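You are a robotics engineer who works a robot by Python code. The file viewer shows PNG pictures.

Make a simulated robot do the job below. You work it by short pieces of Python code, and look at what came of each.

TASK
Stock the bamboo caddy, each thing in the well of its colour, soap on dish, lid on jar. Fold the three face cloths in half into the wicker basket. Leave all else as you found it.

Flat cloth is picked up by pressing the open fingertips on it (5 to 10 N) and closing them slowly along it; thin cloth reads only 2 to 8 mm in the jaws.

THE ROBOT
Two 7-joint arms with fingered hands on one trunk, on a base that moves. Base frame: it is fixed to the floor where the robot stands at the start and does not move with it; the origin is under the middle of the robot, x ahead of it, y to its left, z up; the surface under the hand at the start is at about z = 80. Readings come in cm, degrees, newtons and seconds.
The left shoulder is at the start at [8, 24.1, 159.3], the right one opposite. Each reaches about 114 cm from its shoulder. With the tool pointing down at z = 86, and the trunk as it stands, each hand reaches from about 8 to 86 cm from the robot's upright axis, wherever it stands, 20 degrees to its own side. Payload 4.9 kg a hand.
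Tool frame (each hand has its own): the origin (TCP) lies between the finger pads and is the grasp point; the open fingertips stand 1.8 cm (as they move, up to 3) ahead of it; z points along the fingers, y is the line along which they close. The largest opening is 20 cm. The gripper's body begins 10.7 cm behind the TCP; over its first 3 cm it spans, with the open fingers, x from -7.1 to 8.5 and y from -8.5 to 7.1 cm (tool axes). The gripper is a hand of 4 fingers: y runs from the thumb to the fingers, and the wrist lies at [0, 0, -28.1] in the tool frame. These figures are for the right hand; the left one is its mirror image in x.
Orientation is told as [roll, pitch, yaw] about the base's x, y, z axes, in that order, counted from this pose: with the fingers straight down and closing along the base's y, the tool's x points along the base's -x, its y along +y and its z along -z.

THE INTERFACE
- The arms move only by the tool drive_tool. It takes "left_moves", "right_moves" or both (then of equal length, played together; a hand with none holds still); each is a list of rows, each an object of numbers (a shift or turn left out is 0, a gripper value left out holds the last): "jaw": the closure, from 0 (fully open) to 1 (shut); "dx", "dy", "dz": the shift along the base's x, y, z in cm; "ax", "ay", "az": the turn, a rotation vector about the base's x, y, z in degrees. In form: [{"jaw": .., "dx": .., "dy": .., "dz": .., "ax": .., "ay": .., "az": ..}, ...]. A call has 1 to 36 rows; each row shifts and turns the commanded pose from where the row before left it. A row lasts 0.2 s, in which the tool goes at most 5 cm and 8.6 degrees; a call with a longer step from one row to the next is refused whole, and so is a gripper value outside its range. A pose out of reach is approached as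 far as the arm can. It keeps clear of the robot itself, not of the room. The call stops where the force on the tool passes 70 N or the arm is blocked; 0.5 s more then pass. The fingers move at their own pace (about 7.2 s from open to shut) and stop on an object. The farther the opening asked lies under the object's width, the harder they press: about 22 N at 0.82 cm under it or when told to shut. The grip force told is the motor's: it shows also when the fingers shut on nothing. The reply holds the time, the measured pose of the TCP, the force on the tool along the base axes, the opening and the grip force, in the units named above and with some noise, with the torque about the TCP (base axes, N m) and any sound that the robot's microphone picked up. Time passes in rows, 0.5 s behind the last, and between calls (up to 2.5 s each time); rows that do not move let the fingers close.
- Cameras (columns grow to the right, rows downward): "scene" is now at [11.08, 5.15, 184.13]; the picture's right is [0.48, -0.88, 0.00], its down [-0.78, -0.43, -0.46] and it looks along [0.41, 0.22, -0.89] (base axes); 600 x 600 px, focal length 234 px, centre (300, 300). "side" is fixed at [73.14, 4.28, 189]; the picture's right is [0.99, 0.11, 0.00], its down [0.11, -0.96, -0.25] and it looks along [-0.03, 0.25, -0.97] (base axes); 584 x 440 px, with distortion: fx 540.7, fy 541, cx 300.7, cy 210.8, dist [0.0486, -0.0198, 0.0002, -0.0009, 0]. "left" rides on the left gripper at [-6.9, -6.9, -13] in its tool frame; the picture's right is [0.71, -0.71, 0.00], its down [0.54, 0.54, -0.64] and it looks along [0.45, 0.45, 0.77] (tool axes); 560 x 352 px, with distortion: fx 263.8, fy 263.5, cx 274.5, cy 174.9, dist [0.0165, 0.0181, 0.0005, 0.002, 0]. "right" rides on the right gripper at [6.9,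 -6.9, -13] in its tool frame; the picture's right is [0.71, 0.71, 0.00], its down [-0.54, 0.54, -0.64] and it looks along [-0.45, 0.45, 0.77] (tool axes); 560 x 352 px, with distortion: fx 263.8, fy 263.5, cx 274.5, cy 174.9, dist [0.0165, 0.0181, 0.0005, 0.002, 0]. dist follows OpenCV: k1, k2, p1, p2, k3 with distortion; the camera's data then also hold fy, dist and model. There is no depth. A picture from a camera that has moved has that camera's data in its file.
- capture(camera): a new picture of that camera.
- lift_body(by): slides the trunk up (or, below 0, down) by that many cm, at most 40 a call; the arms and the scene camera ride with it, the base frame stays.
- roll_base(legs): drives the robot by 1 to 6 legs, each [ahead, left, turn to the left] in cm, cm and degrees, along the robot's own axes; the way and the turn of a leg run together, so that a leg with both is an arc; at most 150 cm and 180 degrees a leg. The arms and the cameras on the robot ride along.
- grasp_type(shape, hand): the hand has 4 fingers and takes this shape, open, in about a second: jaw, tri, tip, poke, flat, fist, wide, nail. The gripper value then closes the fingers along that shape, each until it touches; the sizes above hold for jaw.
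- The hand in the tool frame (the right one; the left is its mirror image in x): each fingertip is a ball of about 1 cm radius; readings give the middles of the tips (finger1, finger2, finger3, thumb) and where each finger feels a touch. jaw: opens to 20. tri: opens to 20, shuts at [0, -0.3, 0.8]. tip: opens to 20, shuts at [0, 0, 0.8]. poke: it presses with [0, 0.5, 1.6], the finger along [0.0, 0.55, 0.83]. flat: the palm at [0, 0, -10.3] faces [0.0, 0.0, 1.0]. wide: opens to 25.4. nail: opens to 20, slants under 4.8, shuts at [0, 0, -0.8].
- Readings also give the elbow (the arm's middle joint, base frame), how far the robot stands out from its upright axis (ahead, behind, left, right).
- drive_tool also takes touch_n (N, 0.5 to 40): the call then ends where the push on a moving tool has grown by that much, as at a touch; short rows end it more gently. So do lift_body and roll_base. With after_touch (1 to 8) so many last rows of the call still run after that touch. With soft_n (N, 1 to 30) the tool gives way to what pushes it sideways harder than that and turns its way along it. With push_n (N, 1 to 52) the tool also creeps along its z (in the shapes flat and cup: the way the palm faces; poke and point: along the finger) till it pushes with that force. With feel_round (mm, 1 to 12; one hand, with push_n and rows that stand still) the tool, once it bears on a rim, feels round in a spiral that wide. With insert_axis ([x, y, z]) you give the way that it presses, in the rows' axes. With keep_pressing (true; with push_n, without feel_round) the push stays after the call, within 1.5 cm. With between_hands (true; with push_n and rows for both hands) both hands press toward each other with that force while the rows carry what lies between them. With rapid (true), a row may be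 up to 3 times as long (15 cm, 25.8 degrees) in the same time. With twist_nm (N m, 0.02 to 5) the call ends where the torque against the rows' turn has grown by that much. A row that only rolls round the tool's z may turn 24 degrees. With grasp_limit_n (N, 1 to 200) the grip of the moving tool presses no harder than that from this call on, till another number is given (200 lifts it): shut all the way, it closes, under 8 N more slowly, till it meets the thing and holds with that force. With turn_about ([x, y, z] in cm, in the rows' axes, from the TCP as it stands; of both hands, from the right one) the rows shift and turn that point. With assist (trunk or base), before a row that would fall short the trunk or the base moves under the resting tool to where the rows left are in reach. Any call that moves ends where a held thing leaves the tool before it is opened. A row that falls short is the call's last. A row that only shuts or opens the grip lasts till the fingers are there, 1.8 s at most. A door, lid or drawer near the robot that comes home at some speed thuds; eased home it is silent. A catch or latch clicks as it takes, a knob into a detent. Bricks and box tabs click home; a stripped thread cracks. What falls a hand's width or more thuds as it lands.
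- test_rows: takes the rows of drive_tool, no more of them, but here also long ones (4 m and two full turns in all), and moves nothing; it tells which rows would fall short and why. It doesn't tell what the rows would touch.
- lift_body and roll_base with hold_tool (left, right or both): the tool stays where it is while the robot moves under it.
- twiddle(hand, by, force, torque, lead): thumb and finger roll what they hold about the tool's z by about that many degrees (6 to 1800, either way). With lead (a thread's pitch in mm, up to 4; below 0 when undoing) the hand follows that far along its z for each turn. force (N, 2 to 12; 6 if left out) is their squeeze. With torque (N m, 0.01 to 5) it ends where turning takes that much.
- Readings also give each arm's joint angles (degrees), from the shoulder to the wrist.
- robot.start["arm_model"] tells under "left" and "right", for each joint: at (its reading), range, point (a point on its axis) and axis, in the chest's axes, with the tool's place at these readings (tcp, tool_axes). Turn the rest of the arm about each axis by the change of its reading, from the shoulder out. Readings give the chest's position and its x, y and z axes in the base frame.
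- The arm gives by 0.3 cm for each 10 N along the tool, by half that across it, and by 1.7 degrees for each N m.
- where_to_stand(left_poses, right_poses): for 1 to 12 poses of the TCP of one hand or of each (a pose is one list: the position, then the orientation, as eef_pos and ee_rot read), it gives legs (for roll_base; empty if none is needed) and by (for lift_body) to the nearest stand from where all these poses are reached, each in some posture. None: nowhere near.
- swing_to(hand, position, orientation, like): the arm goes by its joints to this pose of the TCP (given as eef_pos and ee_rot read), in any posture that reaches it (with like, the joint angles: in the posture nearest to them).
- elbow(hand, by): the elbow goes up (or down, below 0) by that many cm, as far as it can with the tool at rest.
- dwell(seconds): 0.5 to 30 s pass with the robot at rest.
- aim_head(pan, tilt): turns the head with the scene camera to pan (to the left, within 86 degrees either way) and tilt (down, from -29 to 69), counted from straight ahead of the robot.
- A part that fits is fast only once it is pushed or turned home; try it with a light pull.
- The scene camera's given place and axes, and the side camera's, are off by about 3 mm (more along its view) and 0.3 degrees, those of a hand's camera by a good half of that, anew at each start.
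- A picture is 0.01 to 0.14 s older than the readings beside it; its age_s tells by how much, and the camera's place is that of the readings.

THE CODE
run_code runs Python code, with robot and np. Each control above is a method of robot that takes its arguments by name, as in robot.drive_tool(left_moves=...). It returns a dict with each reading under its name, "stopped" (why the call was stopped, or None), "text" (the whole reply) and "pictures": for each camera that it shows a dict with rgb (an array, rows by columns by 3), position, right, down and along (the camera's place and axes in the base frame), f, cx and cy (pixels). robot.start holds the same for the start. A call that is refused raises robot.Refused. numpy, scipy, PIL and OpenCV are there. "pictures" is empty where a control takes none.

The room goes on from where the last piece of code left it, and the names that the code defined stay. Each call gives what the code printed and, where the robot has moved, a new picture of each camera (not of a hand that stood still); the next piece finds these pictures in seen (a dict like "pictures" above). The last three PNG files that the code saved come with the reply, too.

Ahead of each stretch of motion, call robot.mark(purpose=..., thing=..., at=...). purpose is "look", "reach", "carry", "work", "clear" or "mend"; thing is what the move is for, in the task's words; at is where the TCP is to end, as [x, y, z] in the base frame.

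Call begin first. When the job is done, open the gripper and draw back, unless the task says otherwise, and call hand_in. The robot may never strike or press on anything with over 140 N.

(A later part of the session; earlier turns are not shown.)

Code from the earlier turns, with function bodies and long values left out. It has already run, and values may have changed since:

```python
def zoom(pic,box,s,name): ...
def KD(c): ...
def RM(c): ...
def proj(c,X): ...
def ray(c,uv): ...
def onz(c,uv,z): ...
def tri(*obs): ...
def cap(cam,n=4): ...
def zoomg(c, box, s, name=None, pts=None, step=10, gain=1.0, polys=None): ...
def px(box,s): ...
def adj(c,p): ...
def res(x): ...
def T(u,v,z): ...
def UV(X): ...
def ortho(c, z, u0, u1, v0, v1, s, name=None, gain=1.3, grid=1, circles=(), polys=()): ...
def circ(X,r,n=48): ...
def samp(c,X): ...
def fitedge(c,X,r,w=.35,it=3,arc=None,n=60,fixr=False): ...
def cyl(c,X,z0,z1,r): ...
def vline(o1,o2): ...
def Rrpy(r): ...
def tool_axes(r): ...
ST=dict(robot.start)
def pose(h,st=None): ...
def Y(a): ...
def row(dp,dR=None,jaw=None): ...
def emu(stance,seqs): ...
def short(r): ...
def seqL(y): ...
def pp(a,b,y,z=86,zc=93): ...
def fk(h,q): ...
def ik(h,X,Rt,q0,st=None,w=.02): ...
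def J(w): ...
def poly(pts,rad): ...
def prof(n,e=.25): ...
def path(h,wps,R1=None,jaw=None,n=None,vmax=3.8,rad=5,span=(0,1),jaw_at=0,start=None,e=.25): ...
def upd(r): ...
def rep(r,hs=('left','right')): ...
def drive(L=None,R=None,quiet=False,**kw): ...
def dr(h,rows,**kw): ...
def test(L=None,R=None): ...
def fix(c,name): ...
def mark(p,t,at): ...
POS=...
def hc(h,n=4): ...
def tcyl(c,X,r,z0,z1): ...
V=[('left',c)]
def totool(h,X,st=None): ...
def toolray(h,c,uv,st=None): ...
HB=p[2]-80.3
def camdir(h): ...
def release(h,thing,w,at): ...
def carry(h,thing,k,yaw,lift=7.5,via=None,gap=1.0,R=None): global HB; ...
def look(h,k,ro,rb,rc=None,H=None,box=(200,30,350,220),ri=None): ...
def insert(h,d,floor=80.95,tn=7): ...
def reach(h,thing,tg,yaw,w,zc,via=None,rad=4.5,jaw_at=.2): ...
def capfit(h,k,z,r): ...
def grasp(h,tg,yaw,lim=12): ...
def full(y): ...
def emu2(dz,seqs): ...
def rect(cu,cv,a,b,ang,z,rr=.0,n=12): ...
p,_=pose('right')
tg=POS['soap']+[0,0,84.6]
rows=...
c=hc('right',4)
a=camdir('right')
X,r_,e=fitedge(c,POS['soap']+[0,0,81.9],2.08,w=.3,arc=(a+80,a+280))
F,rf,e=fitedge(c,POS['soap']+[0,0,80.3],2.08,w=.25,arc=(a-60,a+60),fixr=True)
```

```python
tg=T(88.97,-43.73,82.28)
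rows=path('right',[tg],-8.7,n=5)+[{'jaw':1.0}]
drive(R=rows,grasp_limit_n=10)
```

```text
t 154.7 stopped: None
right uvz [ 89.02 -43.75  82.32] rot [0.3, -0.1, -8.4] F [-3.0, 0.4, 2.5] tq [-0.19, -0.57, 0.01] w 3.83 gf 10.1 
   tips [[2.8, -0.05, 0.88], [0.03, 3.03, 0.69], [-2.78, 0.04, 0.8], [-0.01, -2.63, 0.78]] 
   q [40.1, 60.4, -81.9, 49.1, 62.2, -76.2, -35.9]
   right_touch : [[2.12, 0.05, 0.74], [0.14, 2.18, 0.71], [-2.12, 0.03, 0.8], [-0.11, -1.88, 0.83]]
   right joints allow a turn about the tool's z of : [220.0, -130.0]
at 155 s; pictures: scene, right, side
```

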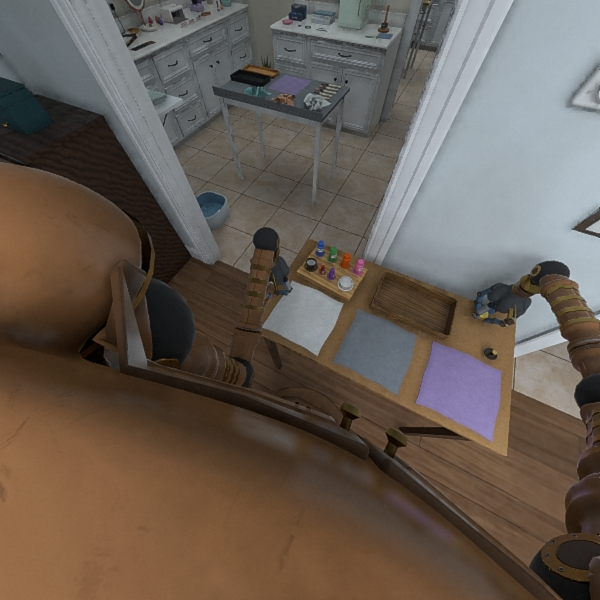

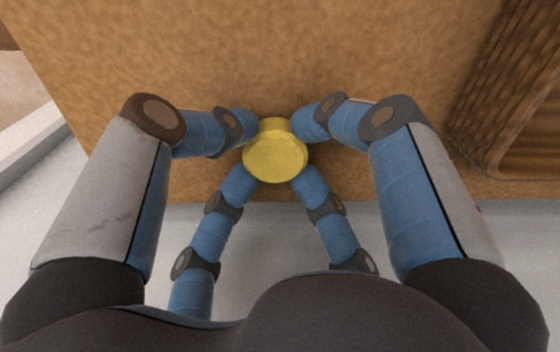

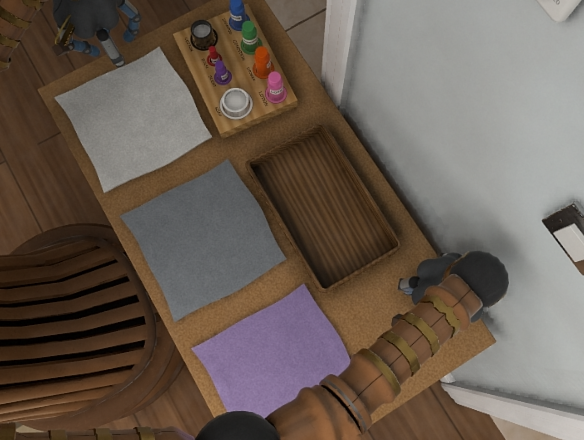

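```python
p,_=pose('right'); HB=p[2]-80.3
DW=T(75.0,11.1,84.87)
hov=DW+[0,0,HB+1.6]
rows=path('right',[np.r_[p[:2],90],T(75.5,-14,92.5),np.r_[hov[:2],92.5],hov],-8.7,rad=[4,20,3.5]); print(len(rows),test(R=rows))
mark('carry','soap',DW+[0,0,HB-.2])
drive(R=rows)
c=hc('right',4); a=camdir('right'); p,_=pose('right')
D1,r_,e=fitedge(c,DW,2.3,w=.25,arc=(a-50,a+50),fixr=True); print('dish inner',UV(D1),e)
D2,r_,e=fitedge(c,DW,2.78,w=.2,arc=(a-50,a+50),fixr=True); print('dish outer',UV(D2),e)
X,r_,e=fitedge(c,p-[0,0,HB-1.6],2.1,w=.25,arc=(a+150,a+210),fixr=True); print('soap top',UV(X),e)
F,r_,e=fitedge(c,p-[0,0,HB],2.1,w=.25,arc=(a-25,a+25),fixr=True); print('soap foot',UV(F),e)
X2,r_,e=fitedge(c,p-[0,0,HB-1.6],2.1,w=.25); print('soap top all',UV(X2),r_,e)
zoomg(c,(190,60,360,220),6,'a.png',polys=[proj(c,circ(D1,2.3)),proj(c,circ(X2,r_))],gain=1.)
```

```text
22 ok
t 160.2 stopped: None
right uvz [75.04 11.11 88.5 ] rot [0.0, 0.1, -8.6] F [-2.1, 1.0, -0.2] tq [-0.22, -0.44, 0.03] w 3.85 gf 10.3 
   tips [[2.8, -0.05, 0.88], [0.03, 3.03, 0.69], [-2.8, 0.03, 0.7], [-0.01, -2.63, 0.78]] 
   q [6.9, 56.5, -80.9, 75.4, 55.4, -89.1, 20.1]
   right_touch : [[2.12, -0.01, 0.76], [0.09, 2.19, 0.68], [-2.04, 0.05, 0.73], [-0.07, -1.88, 0.81]]
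   right joints allow a turn about the tool's z of : [170.0, -200.0]
dish inner [75.06 11.09 84.87] 0.007844792534211331
dish outer [75.07 11.1  84.87] 0.020660507690720253
soap top [75.23 10.99 88.08] 0.014305545885489268
soap foot [75.29 11.01 86.48] 0.009795168458806236
soap top all [75.26 11.   88.08] 2.0791707375607573 0.025509963274730874
at 160 s; pictures: scene, right, side, a.png
```

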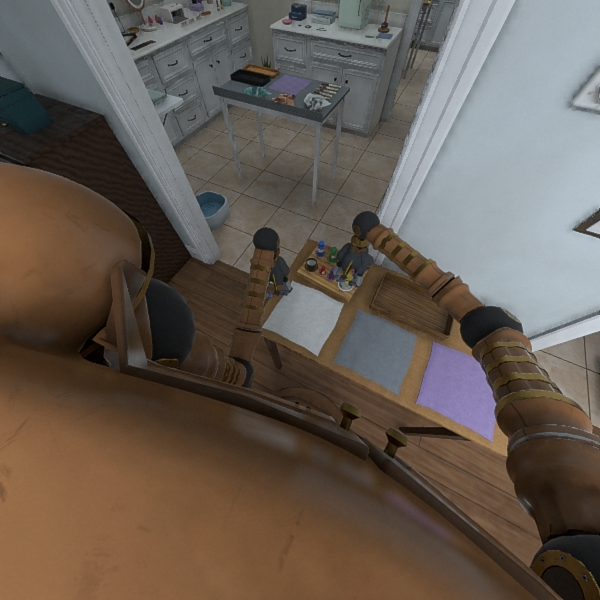

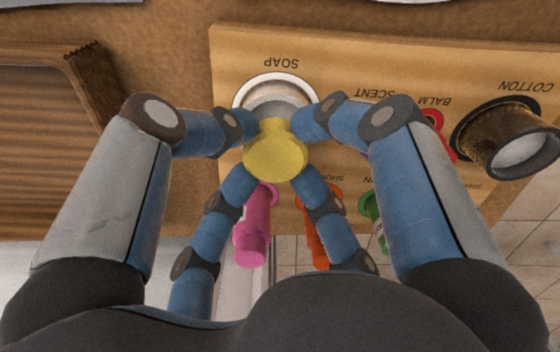

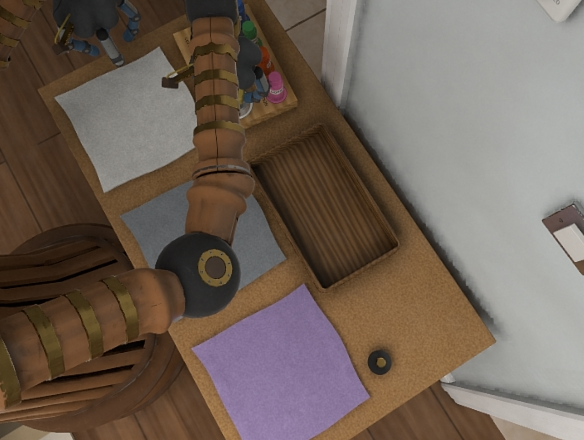

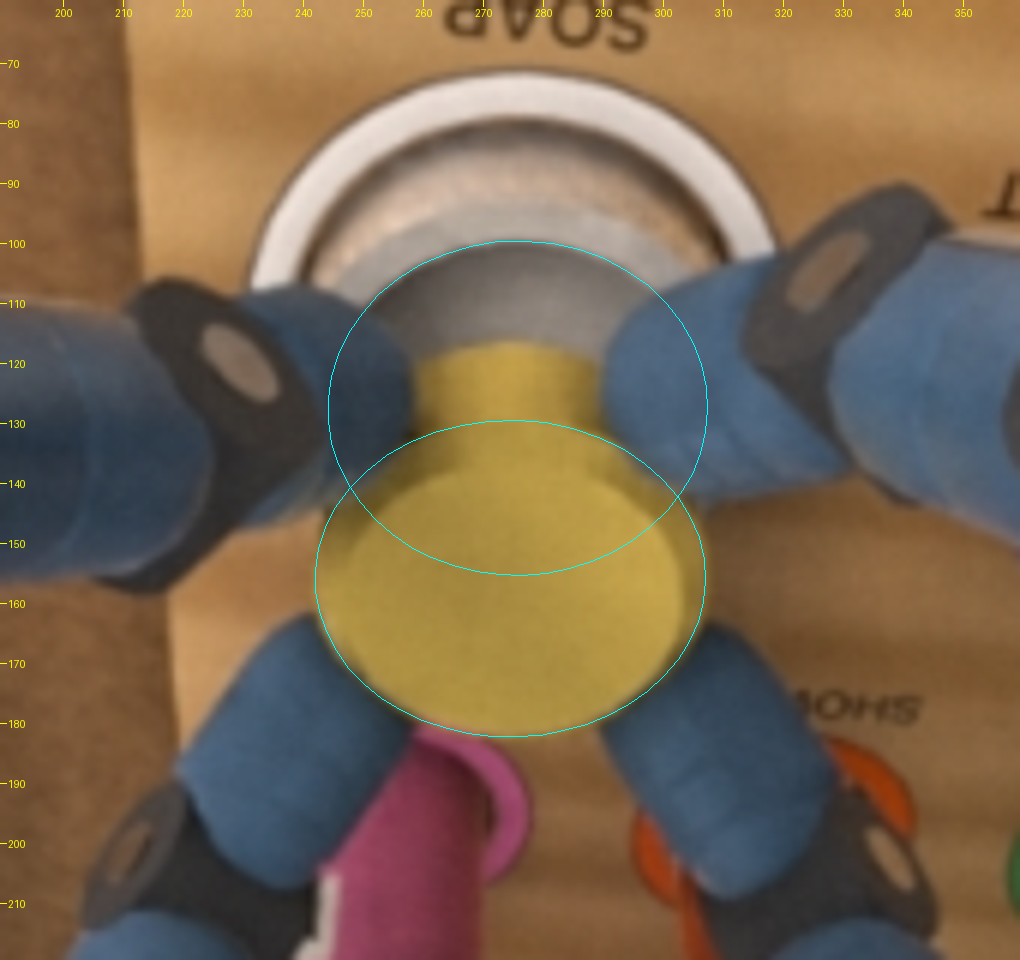

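```python
d=T(-.19,.09,0)
rows=[row(d*.7+[0,0,-.3]),row(d*.3+[0,0,-.4])]+[row([0,0,-.35])]*2+[row([0,0,-.2])]*4
drive(R=rows,touch_n=5); print('foot',ST['right_eef_pos'][2]-HB)
```

```text
t 162.3 stopped: stopped in row 8 (right hand): the force on the tool changed by as much as was asked; the commanded pose now lies on the row's line, as far along as the tool got
right uvz [74.85 11.2  86.77] rot [0.0, 0.1, -8.6] F [-2.2, 1.8, 3.4] tq [-0.32, -0.43, 0.14] w 3.85 gf 10.5 
   tips [[2.8, -0.05, 0.88], [0.03, 2.82, 0.77], [-2.8, 0.03, 0.7], [-0.01, -2.63, 0.78]] 
   q [6.5, 55.4, -81.1, 74.0, 54.4, -87.8, 19.5]
   right_touch : [[2.11, 0.02, 0.79], [0.09, 2.2, 0.7], [-2.09, -0.05, 0.8], [-0.18, -1.99, 0.87]]
   right joints allow a turn about the tool's z of : [170.0, -200.0]
   stopped in row 8 (right hand) : the force on the tool changed by as much as was asked; the commanded pose now lies on the row's line, as far along as the tool got
foot 84.75
at 162 s; pictures: scene, right, side
```

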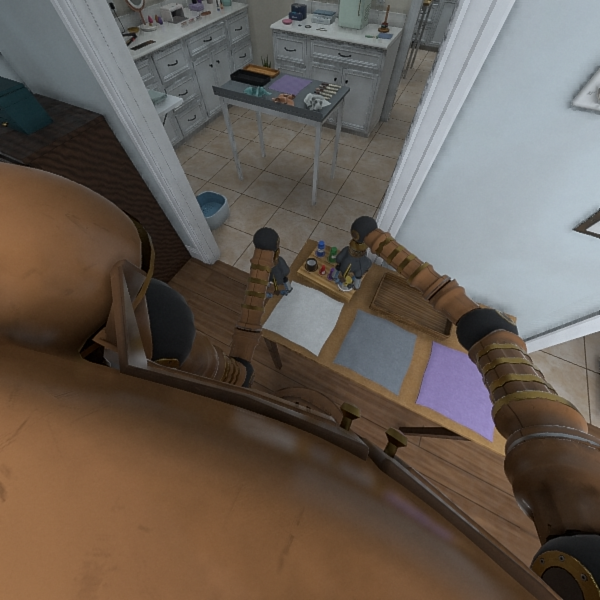

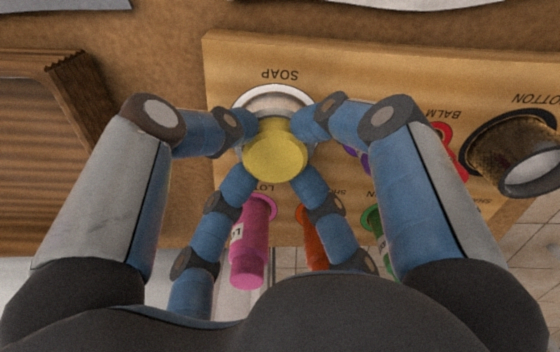

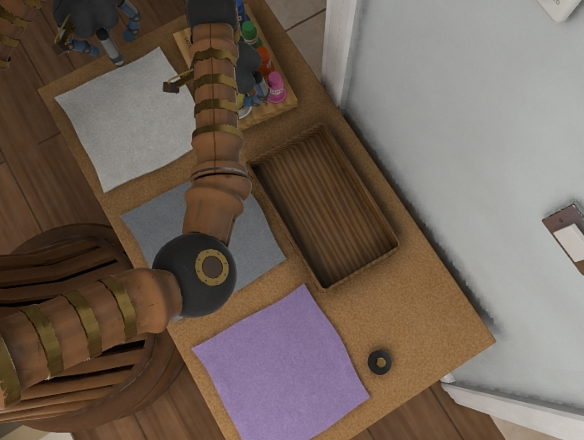

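```python
p,_=pose('right')
release('right','soap',5.6,p+[0,0,7]); rep(ST,['right'])
c=hc('right',4); a=camdir('right')
for z in (85.7,85.9,86.1):
    X2,r_,e=fitedge(c,np.r_[D1[:2],z],2.09,w=.25,arc=(a+140,a+220),fixr=True); print('soap top',UV(X2),r_,e)
zoomg(c,(190,60,360,220),6,'a.png',polys=[proj(c,circ(D1,2.3)),proj(c,circ(np.r_[D1[:2],85.85],2.09))],gain=1.)
```

```text
t 163.7 stopped: None
right uvz [74.82 11.17 86.76] rot [0.0, 0.1, -8.6] F [-2.2, 0.7, 2.1] tq [-0.18, -0.49, 0.09] w 5.68 gf 0.0 
   tips [[3.82, 0.05, 0.8], [0.08, 3.78, 0.79], [-3.61, 0.03, 0.81], [0.02, -3.75, 0.84]] 
   q [6.5, 55.4, -81.2, 74.0, 54.4, -87.8, 19.5]
   left joints allow a turn about the tool's z of : [200.0, -200.0]
   left_mean force : [1.46, 0.33, -1.16]
   left_touch : [[-1.13, 0.09, 0.85], [0.02, 1.08, 0.9], [1.2, -0.13, 0.93], [0.03, -1.1, 0.84]]
   right_mean force : [-2.07, 1.0, 2.52]
   stopped in row 9 (left hand) : the force on the tool changed by as much as was asked; the commanded pose now lies on the row's line, as far along as the tool got
   stopped in row 8 (left hand) : the force on the tool changed by as much as was asked; the commanded pose now lies on the row's line, as far along as the tool got
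   left hand out of reach, approached as far as the arm can : row 1
   right joints allow a turn about the tool's z of : [170.0, -200.0]
   right_touch : [[2.11, 0.02, 0.79], [0.09, 2.2, 0.7], [-2.09, -0.05, 0.8], [-0.18, -1.99, 0.87]]
   stopped in row 8 (right hand) : the force on the tool changed by as much as was asked; the commanded pose now lies on the row's line, as far along as the tool got
soap top [75.34 11.06 85.7 ] 2.09 0.015872788462283127
soap top [75.17 11.06 85.9 ] 2.09 0.016276161667292843
soap top [74.99 11.06 86.1 ] 2.09 0.014170082332388034
at 164 s; pictures: scene, right, side, a.png
```

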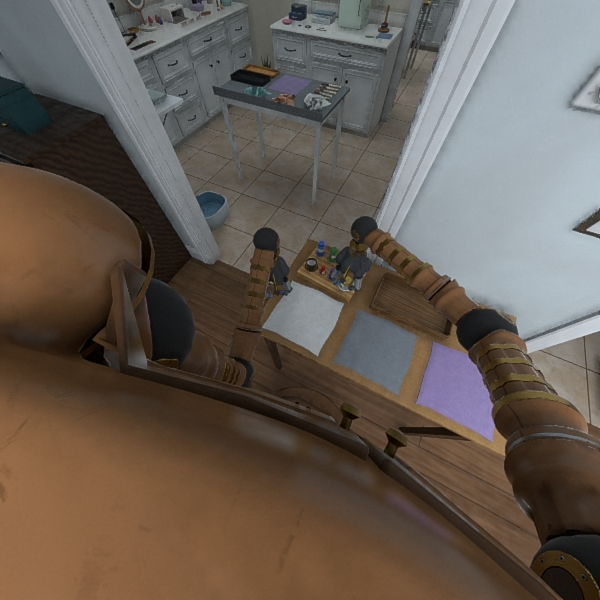

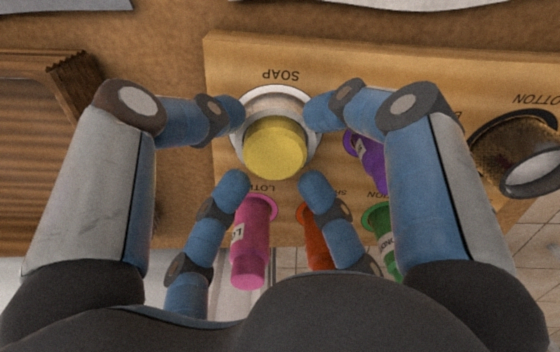

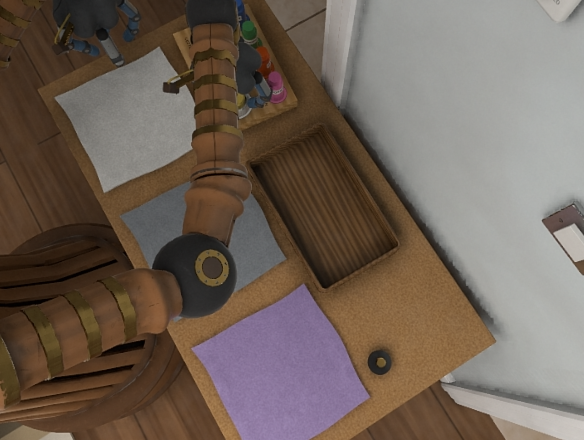

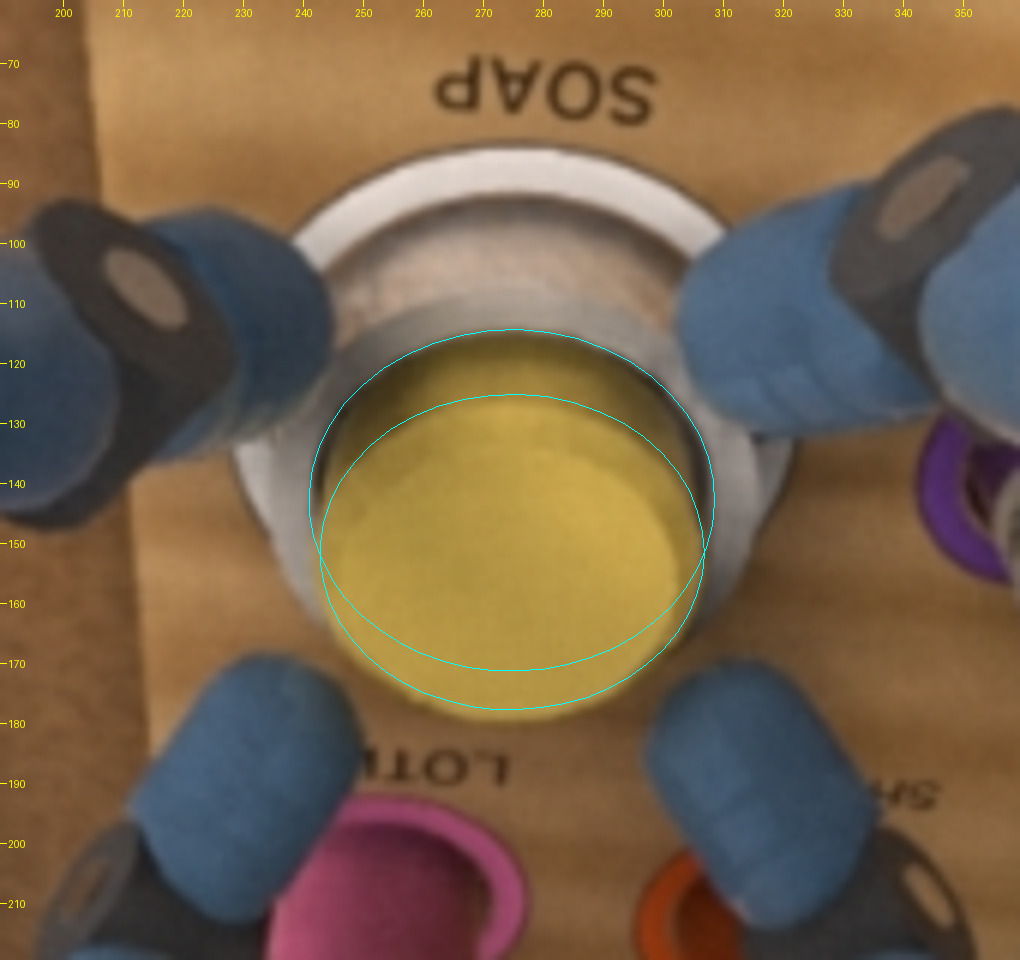

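```python
tg=POS['lid']+[0,0,86.0]
reach('right','jar lid',tg,-17,3.6,93,rad=4,jaw_at=.2)
c=hc('right',5); a=camdir('right')
X,r_,e=fitedge(c,POS['lid']+[0,0,83],.86,w=.2); print('knob',UV(X),r_,e)
F,rf,e=fitedge(c,POS['lid']+[0,0,80.9],2.28,w=.3); print('disc',UV(F),rf,e)
zoomg(c,(210,60,340,180),8,'a.png',polys=[proj(c,circ(X,r_)),proj(c,circ(F,rf))],gain=1.5)
zoomg(c,(210,60,340,180),8,'b.png',gain=2)
```

```text
23 ok
t 169.3 stopped: None
right uvz [ 73.63 -49.19  86.04] rot [-0.1, 0.0, -17.3] F [-3.6, -0.9, -0.5] tq [0.18, -0.77, -0.06] w 3.63 gf 0.0 
   tips [[2.76, -0.02, 0.8], [0.0, 2.76, 0.77], [-2.76, 0.07, 0.81], [0.04, -2.81, 0.82]] 
   q [69.2, 56.8, -91.3, 85.5, 56.8, -86.4, -19.4]
   right joints allow a turn about the tool's z of : [220.0, -160.0]
knob [ 73.7  -49.27  83.  ] 0.781356395565651 0.0220531793919837
disc [ 73.69 -49.33  80.9 ] 2.2854592567353254 0.042289690059088336
at 169 s; pictures: scene, right, side, a.png, b.png
```

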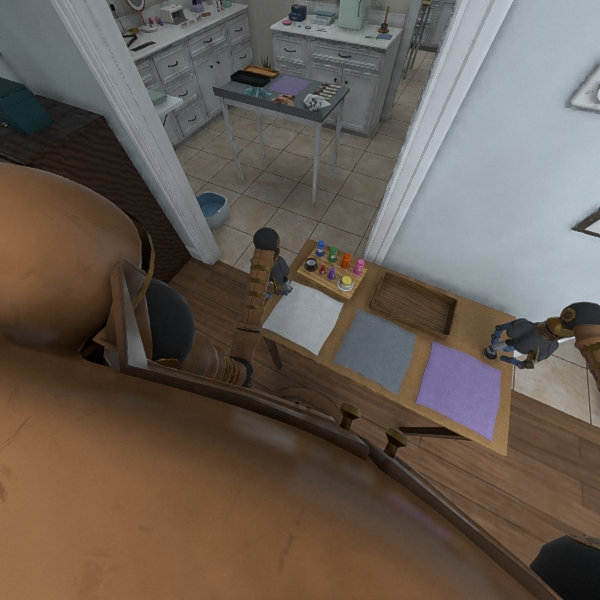

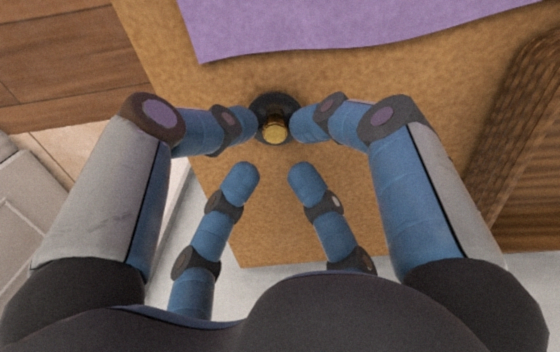

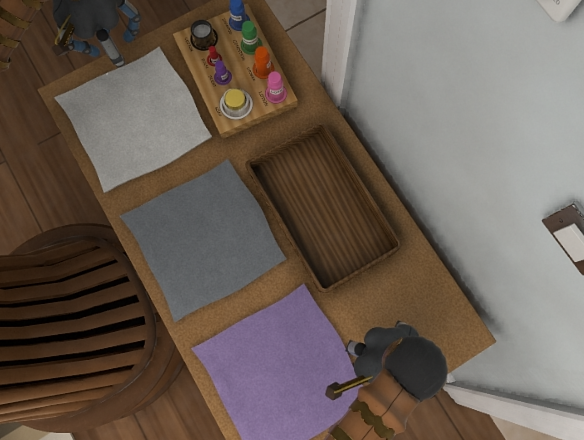

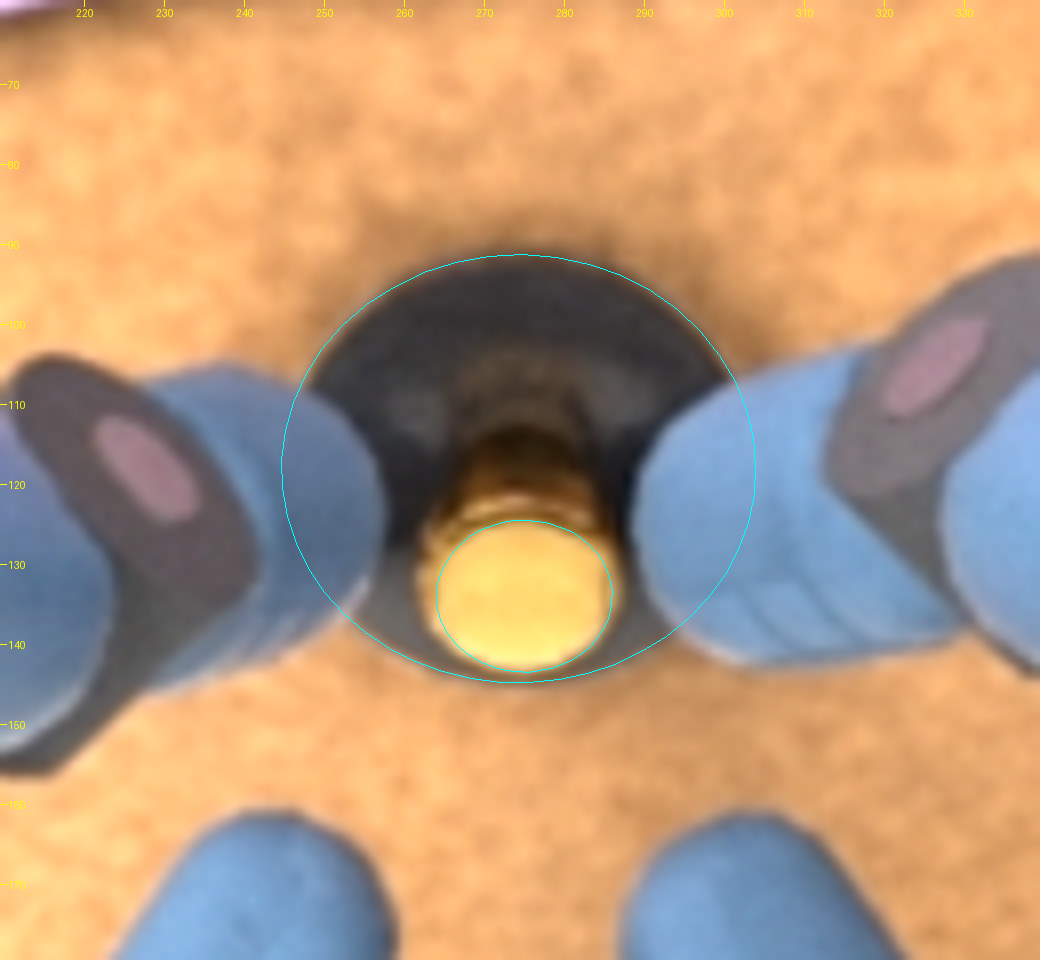

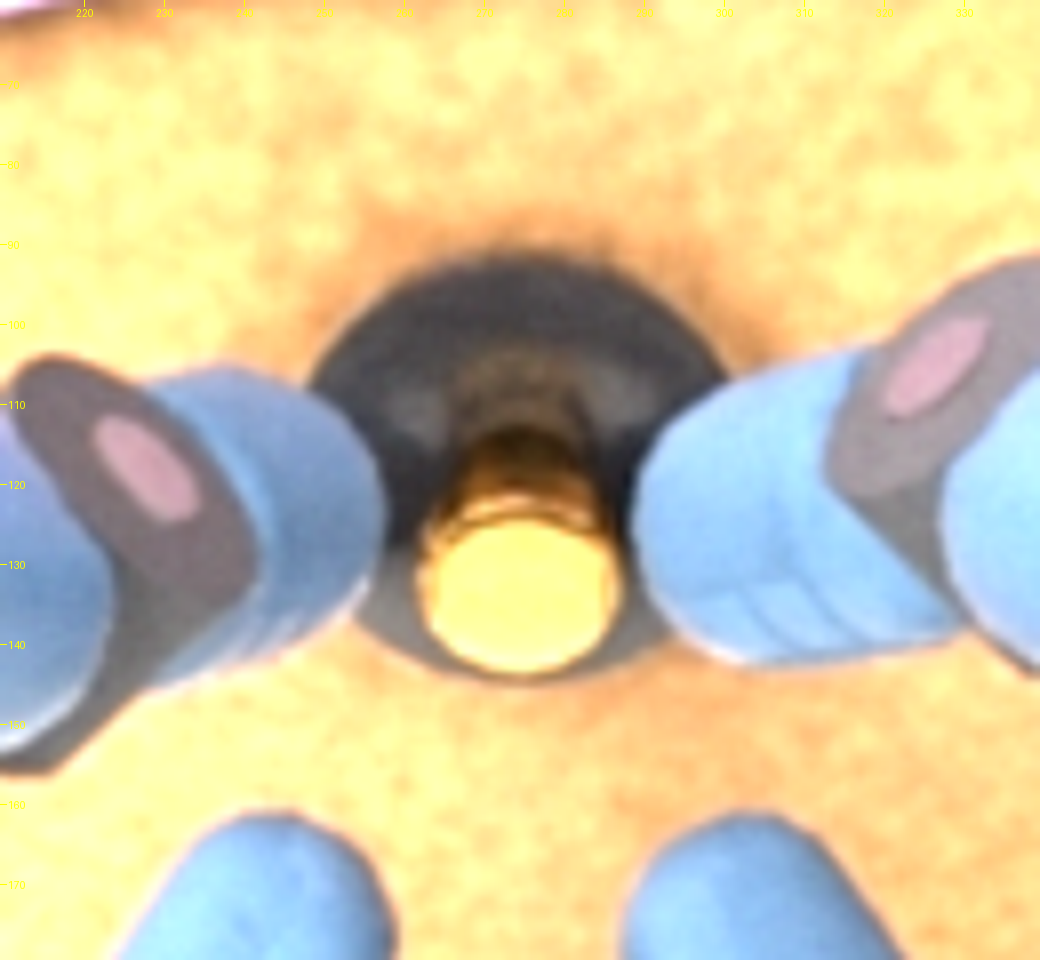

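```python
tg=T(73.68,-49.29,83.1)
mark('reach','jar lid',tg)
rows=path('right',[tg],-17,n=5)+[{'jaw':1.0}]
drive(R=rows,grasp_limit_n=12)
```

```text
t 172.4 stopped: None
right uvz [ 73.66 -49.25  83.08] rot [-0.1, 0.2, -16.8] F [-1.1, 1.4, -0.9] tq [-0.4, -0.39, 0.04] w 1.54 gf 9.3 
   tips [[1.71, 0.07, 0.75], [-0.15, 1.63, 0.66], [-1.41, 0.0, 0.57], [-0.01, -1.46, 0.84]] 
   q [68.5, 55.1, -92.0, 82.3, 55.5, -84.0, -21.4]
   right_touch : [[0.96, 0.01, 0.79], [-0.03, 0.99, 0.77], [-0.79, -0.01, 0.69], [0.01, -0.69, 0.77]]
   right joints allow a turn about the tool's z of : [220.0, -160.0]
at 172 s; pictures: scene, right, side
```

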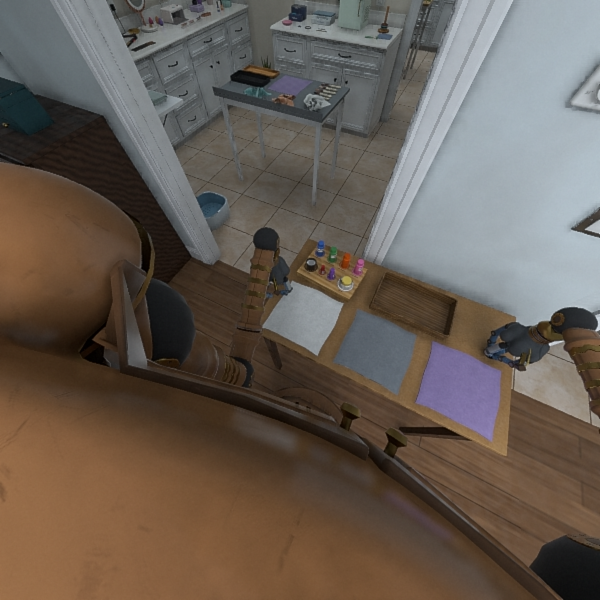

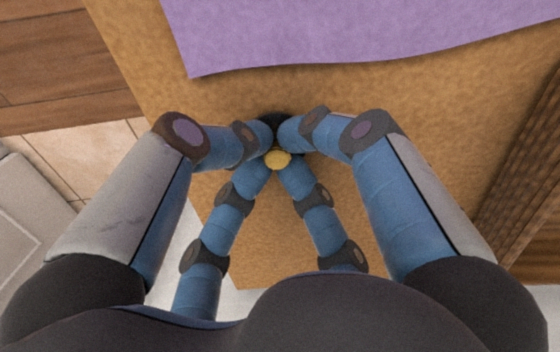

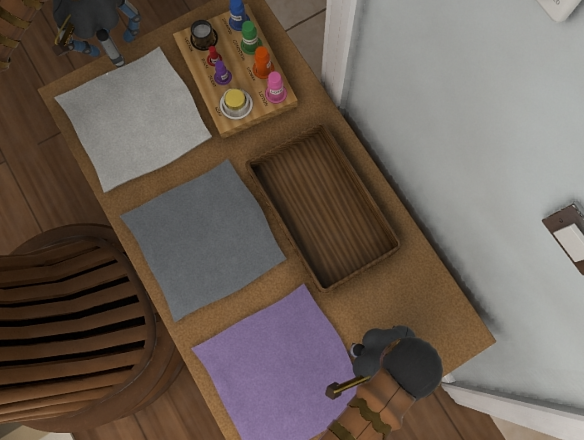

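```python
p,_=pose('right'); HB=p[2]-80.3
JW=T(76.3,28.33,86.28)
hov=JW+[0,0,HB+1.8]
rows=path('right',[np.r_[p[:2],92],T(72.5,-5,94.5),np.r_[hov[:2],94.5],hov],-17,rad=[5,25,3.3]); print(len(rows),test(R=rows))
mark('carry','jar lid',JW+[0,0,HB-.4])
drive(R=rows)
c=hc('right',6); a=camdir('right'); p,_=pose('right')
D1,r_,e=fitedge(c,JW,1.87,w=.25,arc=(a-45,a+45),fixr=True); print('jar inner',UV(D1),e)
D2,r_,e=fitedge(c,JW,2.28,w=.2,arc=(a-45,a+45),fixr=True); print('jar outer',UV(D2),e)
X,r_,e=fitedge(c,p-[0,0,HB-2.7],.86,w=.2); print('knob',UV(X),r_,e)
F,r_,e=fitedge(c,p-[0,0,HB-.6],2.28,w=.25,arc=(a-25,a+25),fixr=True); print('lid edge',UV(F),e)
zoomg(c,(210,60,340,190),8,'a.png',polys=[proj(c,circ(D2,2.28)),proj(c,circ(F,2.28)),proj(c,circ(X,.86))],gain=1.8)
zoomg(c,(210,60,340,190),8,'b.png',gain=2)
s=fix(cap('side',6),'side')
zoomg(s,(170,0,250,70),12,'c.png',gain=2)
```

```text
29 ok
t 179.3 stopped: None
right uvz [76.27 28.25 90.79] rot [0.1, -0.2, -16.9] F [0.5, -0.3, -1.3] tq [-0.01, 0.02, 0.02] w 1.52 gf 12.1 
   tips [[1.71, 0.07, 0.75], [-0.01, 1.71, 0.7], [-1.44, 0.06, 0.5], [0.02, -1.42, 0.83]] 
   q [-21.2, 63.8, -69.7, 44.3, 57.4, -84.1, 24.9]
   right_touch : [[1.03, -0.04, 0.77], [0.06, 0.92, 0.85], [-0.72, 0.11, 0.66], [0.09, -0.69, 0.82]]
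   right joints allow a turn about the tool's z of : [150.0, -200.0]
jar inner [76.33 28.41 86.28] 0.013160677393972198
jar outer [76.43 28.39 86.28] 0.012200159718343873
knob [76.3  28.33 90.71] 0.8273996442371372 0.03410640495847883
lid edge [76.47 28.49 88.61] 0.03537091844632445
at 179 s; pictures: scene, right, side, a.png, b.png, c.png
```

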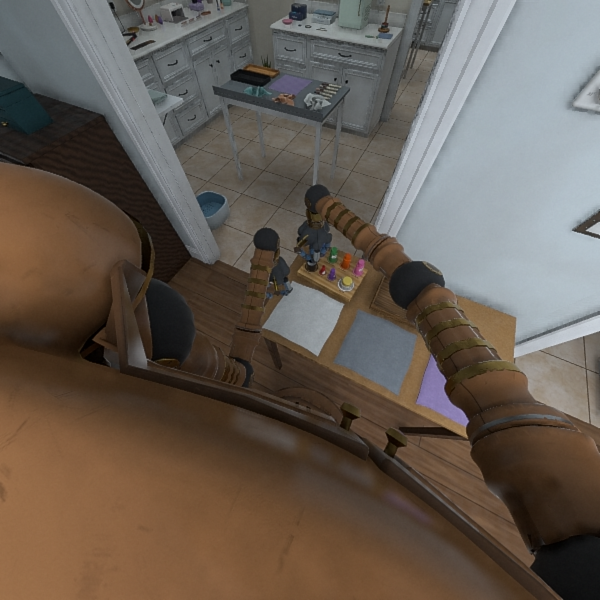

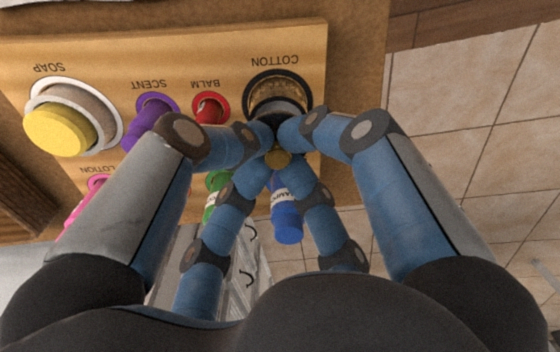

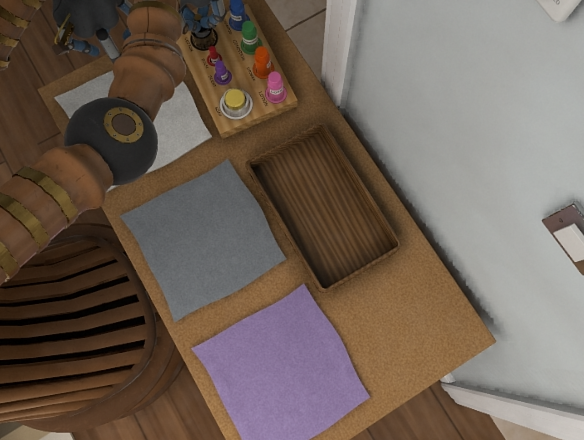

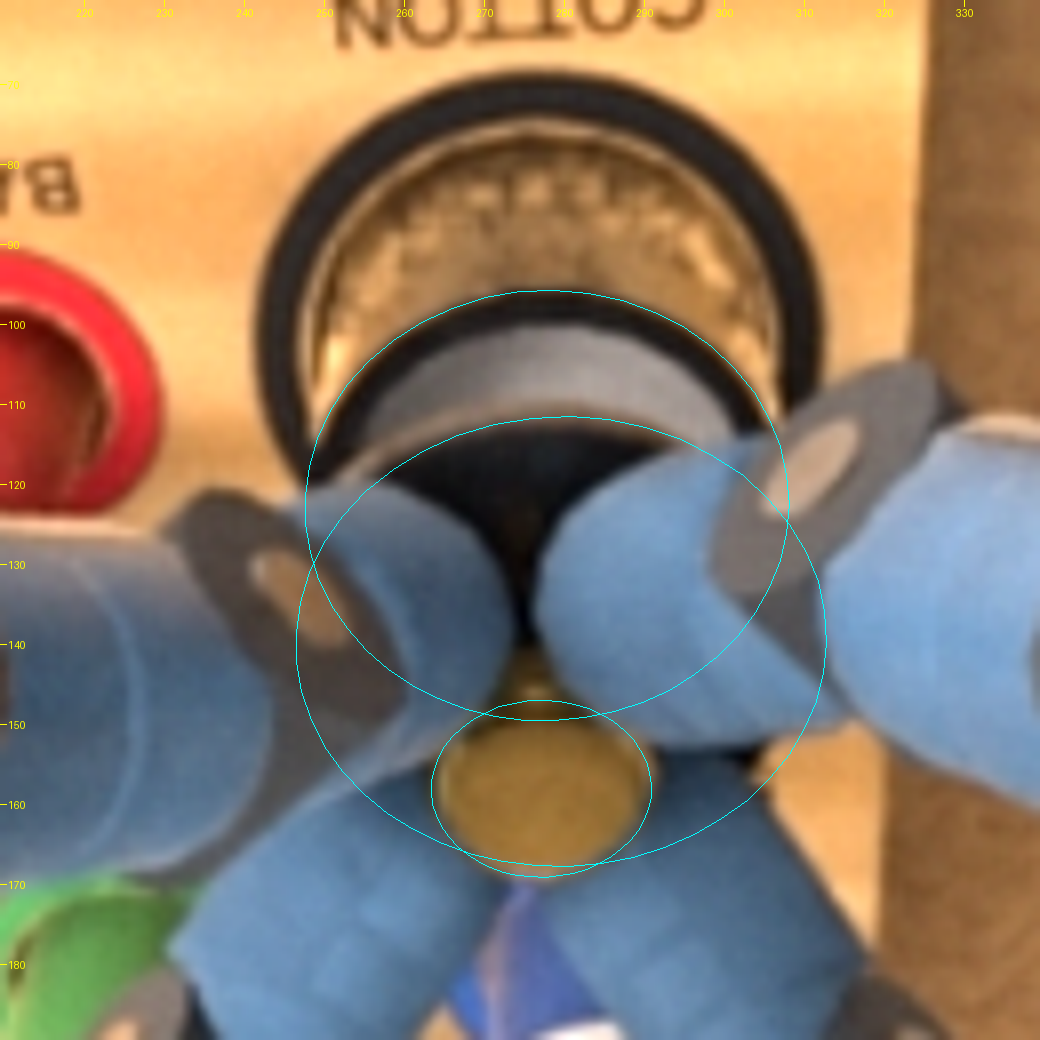

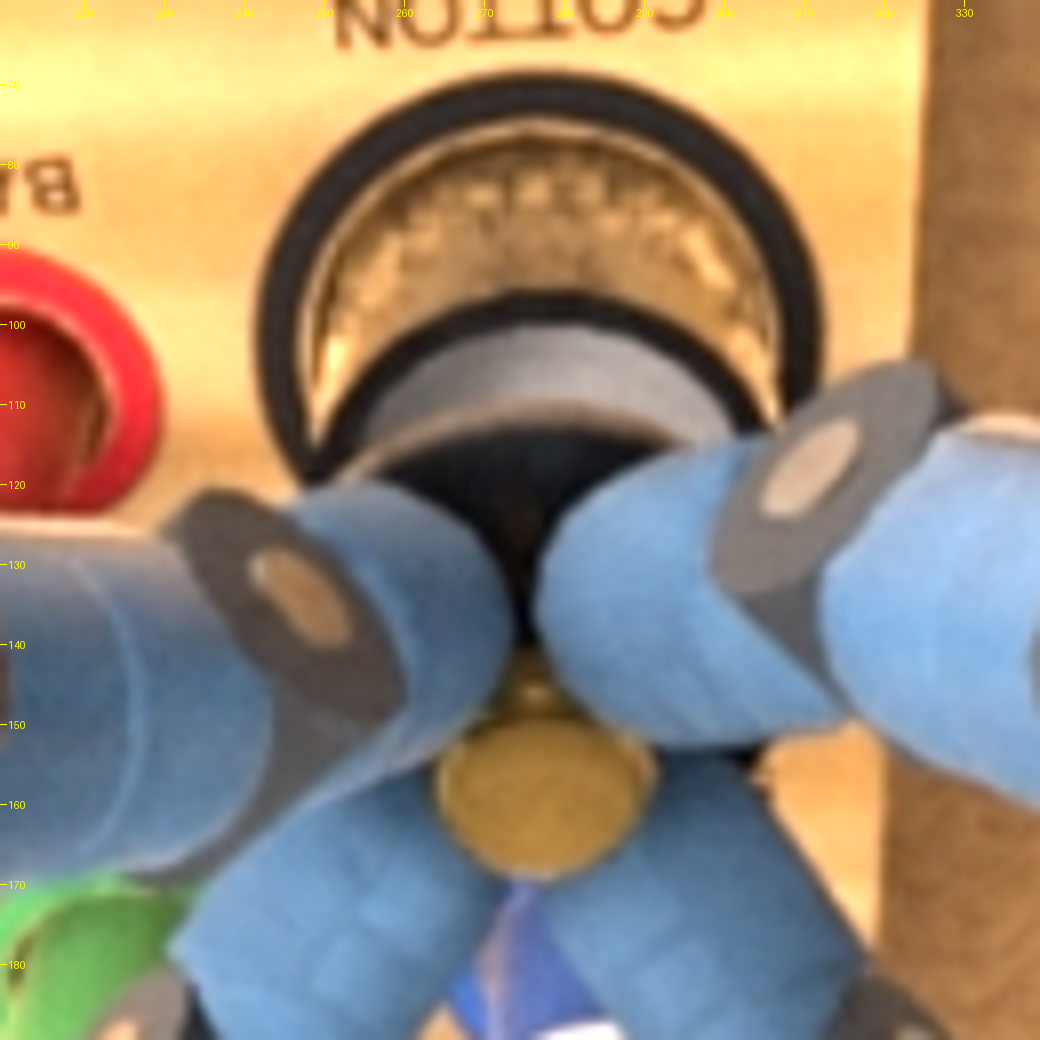

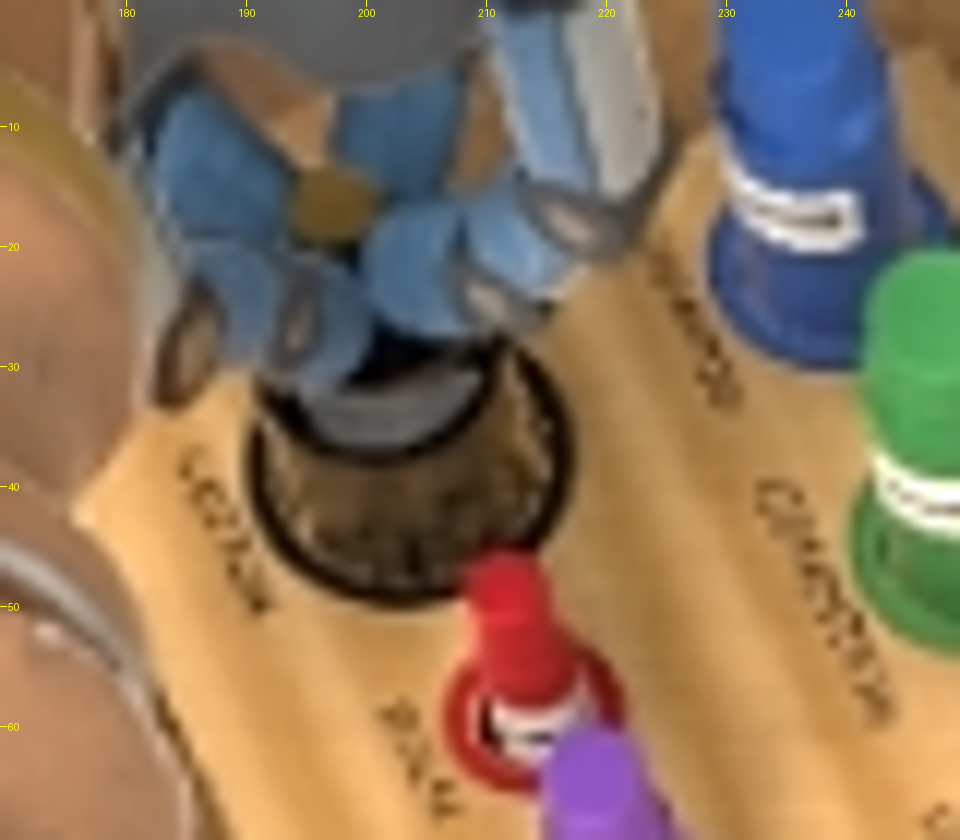

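```python
d=T(.03,.02,0)
rows=[row(d+[0,0,-.4]),row([0,0,-.5]),row([0,0,-.4])]+[row([0,0,-.2])]*7
drive(R=rows,touch_n=6); print('plug bottom',ST['right_eef_pos'][2]-HB)
c=hc('right',6)
zoomg(c,(210,70,340,190),8,'b.png',gain=2)
```

```text
t 181.6 stopped: stopped in row 9 (right hand): the force on the tool changed by as much as was asked; the commanded pose now lies on the row's line, as far along as the tool got
right uvz [76.37 28.28 88.75] rot [0.1, -0.1, -16.9] F [-2.1, 0.8, 0.3] tq [-0.15, -0.36, -0.04] w 1.5 gf 12.1 
   tips [[1.71, 0.07, 0.75], [-0.01, 1.71, 0.7], [-1.37, 0.02, 0.62], [0.02, -1.42, 0.83]] 
   q [-22.7, 63.1, -69.2, 40.7, 57.0, -82.0, 23.2]
   right_touch : [[1.05, -0.03, 0.82], [0.11, 1.0, 0.82], [-0.74, 0.06, 0.65], [0.1, -0.75, 0.84]]
   right joints allow a turn about the tool's z of : [150.0, -190.0]
   stopped in row 9 (right hand) : the force on the tool changed by as much as was asked; the commanded pose now lies on the row's line, as far along as the tool got
plug bottom 85.97
at 182 s; pictures: scene, right, side, b.png
```

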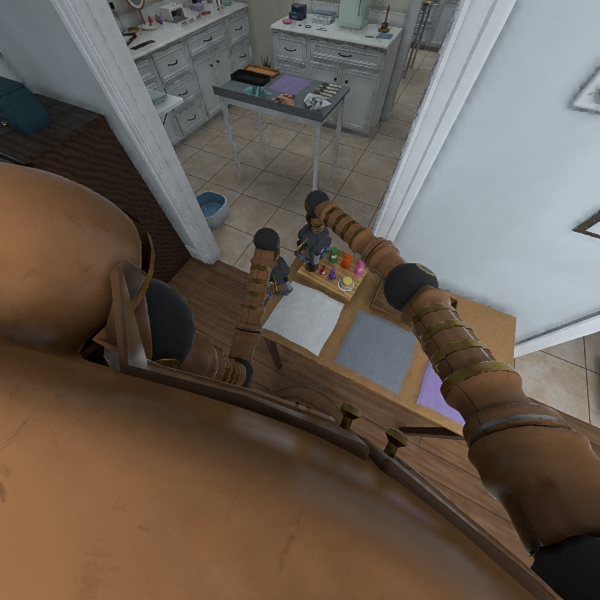

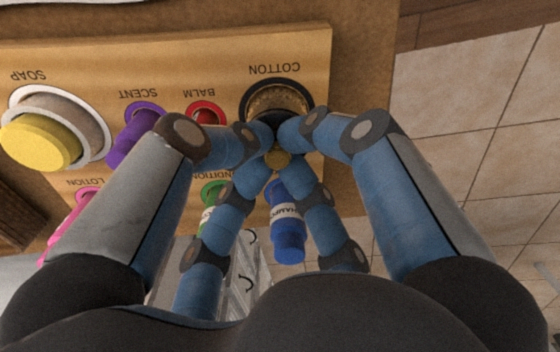

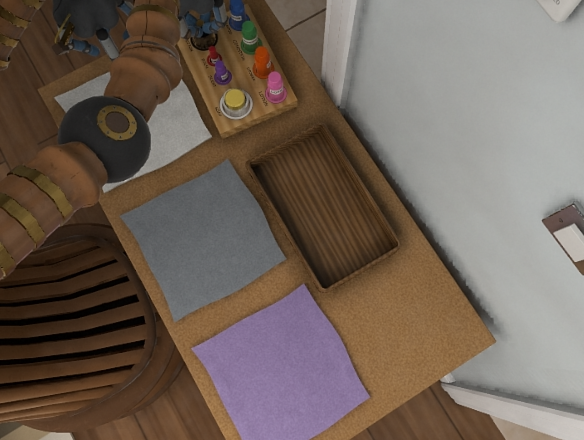

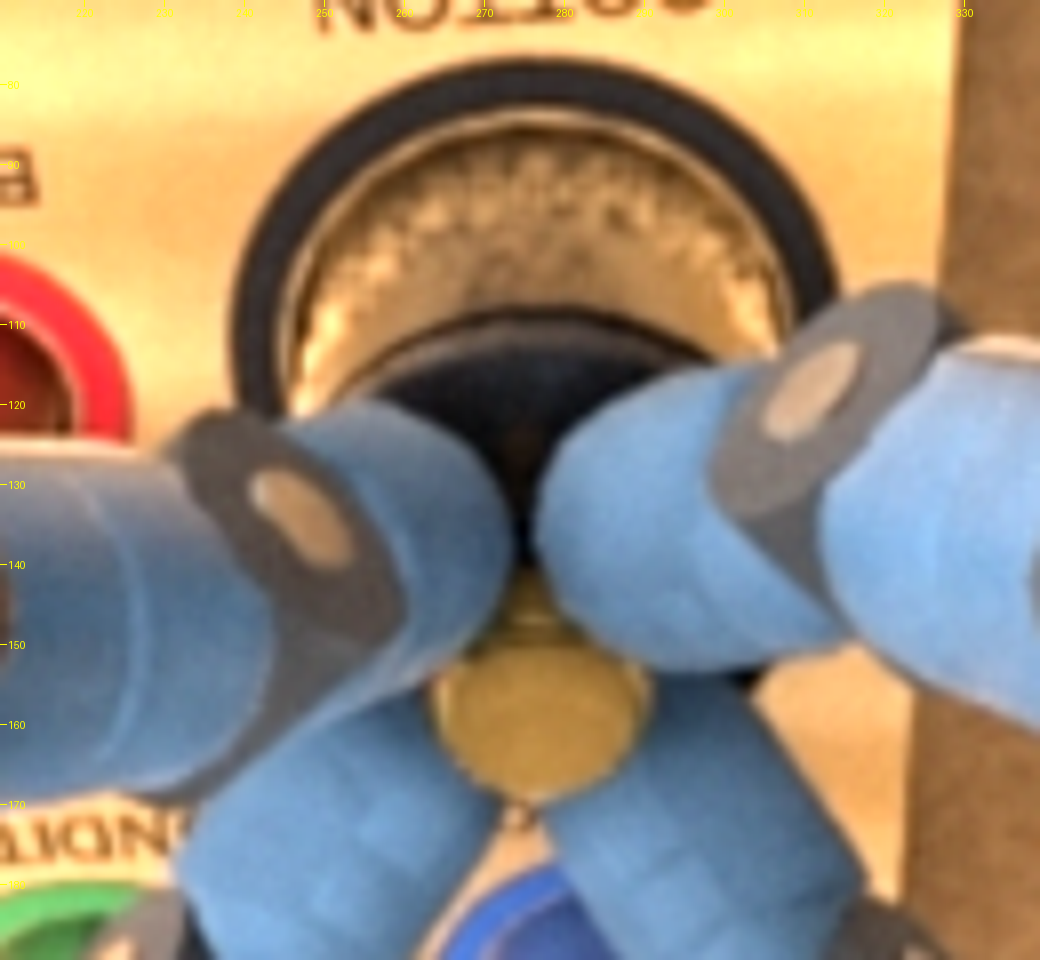

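```python
p,_=pose('right')
mark('work','jar lid',p-[0,0,.2])
r=drive(R=[{}]*8,push_n=15); print(r['text'][:900])
c=hc('right',6)
zoomg(c,(210,70,340,190),8,'b.png',gain=2)
```

```text
t 183.7 stopped: None
right uvz [76.4  28.29 88.64] rot [0.0, -0.1, -16.9] F [-2.7, -1.4, 14.5] tq [-0.26, -0.39, -0.02] w 1.54 gf 12.1 
   tips [[1.71, 0.07, 0.75], [-0.01, 1.71, 0.7], [-1.33, -0.07, 0.51], [-0.06, -1.46, 0.68]] 
   q [-23.4, 63.2, -68.8, 39.3, 57.1, -81.6, 22.5]
   left_mean force : [-1.03, 0.97, -1.78]
   right_mean force : [-2.24, -1.1, 13.54]
   right_touch : [[1.03, -0.03, 0.78], [0.1, 1.01, 0.79], [-0.69, 0.02, 0.6], [0.05, -1.0, 1.11]]
   right joints allow a turn about the tool's z of : [150.0, -190.0]
time_s: 183.7
left_eef_pos: [25.18, 63.83, 84.88]
left_ee_rot: [0.0, 0.0, -56.5]
left_contact_force: [-1.0, 0.9, -1.7]
left_mean force: [-1.03, 0.97, -1.78]
left_wrist_torque: [-0.18, -0.26, 0.05]
left_grip_width: 5.46
left_finger_force: 0.1
left_shape: jaw
left_fingertips: [[-3.63, 0.06, 0.84], [-0.03, 3.75, 0.84], [3.68, -0.05, 0.82], [-0.03, -3.82, 0.75]]
left_joint angles: [-24.1, -1.1, 41.2, 116.3, 0.8, -115.2, -18.7]
left_elbow: [1.1, 32.6, 99.1]
right_eef_pos: [44.83, 68.03, 88.64]
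right_ee_rot: [0.0, -0.1, -16.9]
right_contact_force: [-2.7, -1.4, 14.5]
right_mean force: [-2.24, -1.1, 13.54]
right_wrist_torque: [-0.26, -0.39, -0.02]
right_grip_width: 1.54
right_finger_force: 12.1
right_shape: jaw
right_fingertips: [[1.71, 0.07, 0.75], [-0.01, 1.71, 0.7], [-1.33, -0.07, 0.51], [-0.06, -1.46, 0.68]]
right_touch: [[1.03, -0.03, 0.78], [0.1, 1.01, 0.79], [-0.69, 0.02, 0.6], [0.05, -1.
at 184 s; pictures: scene, side, b.png
```

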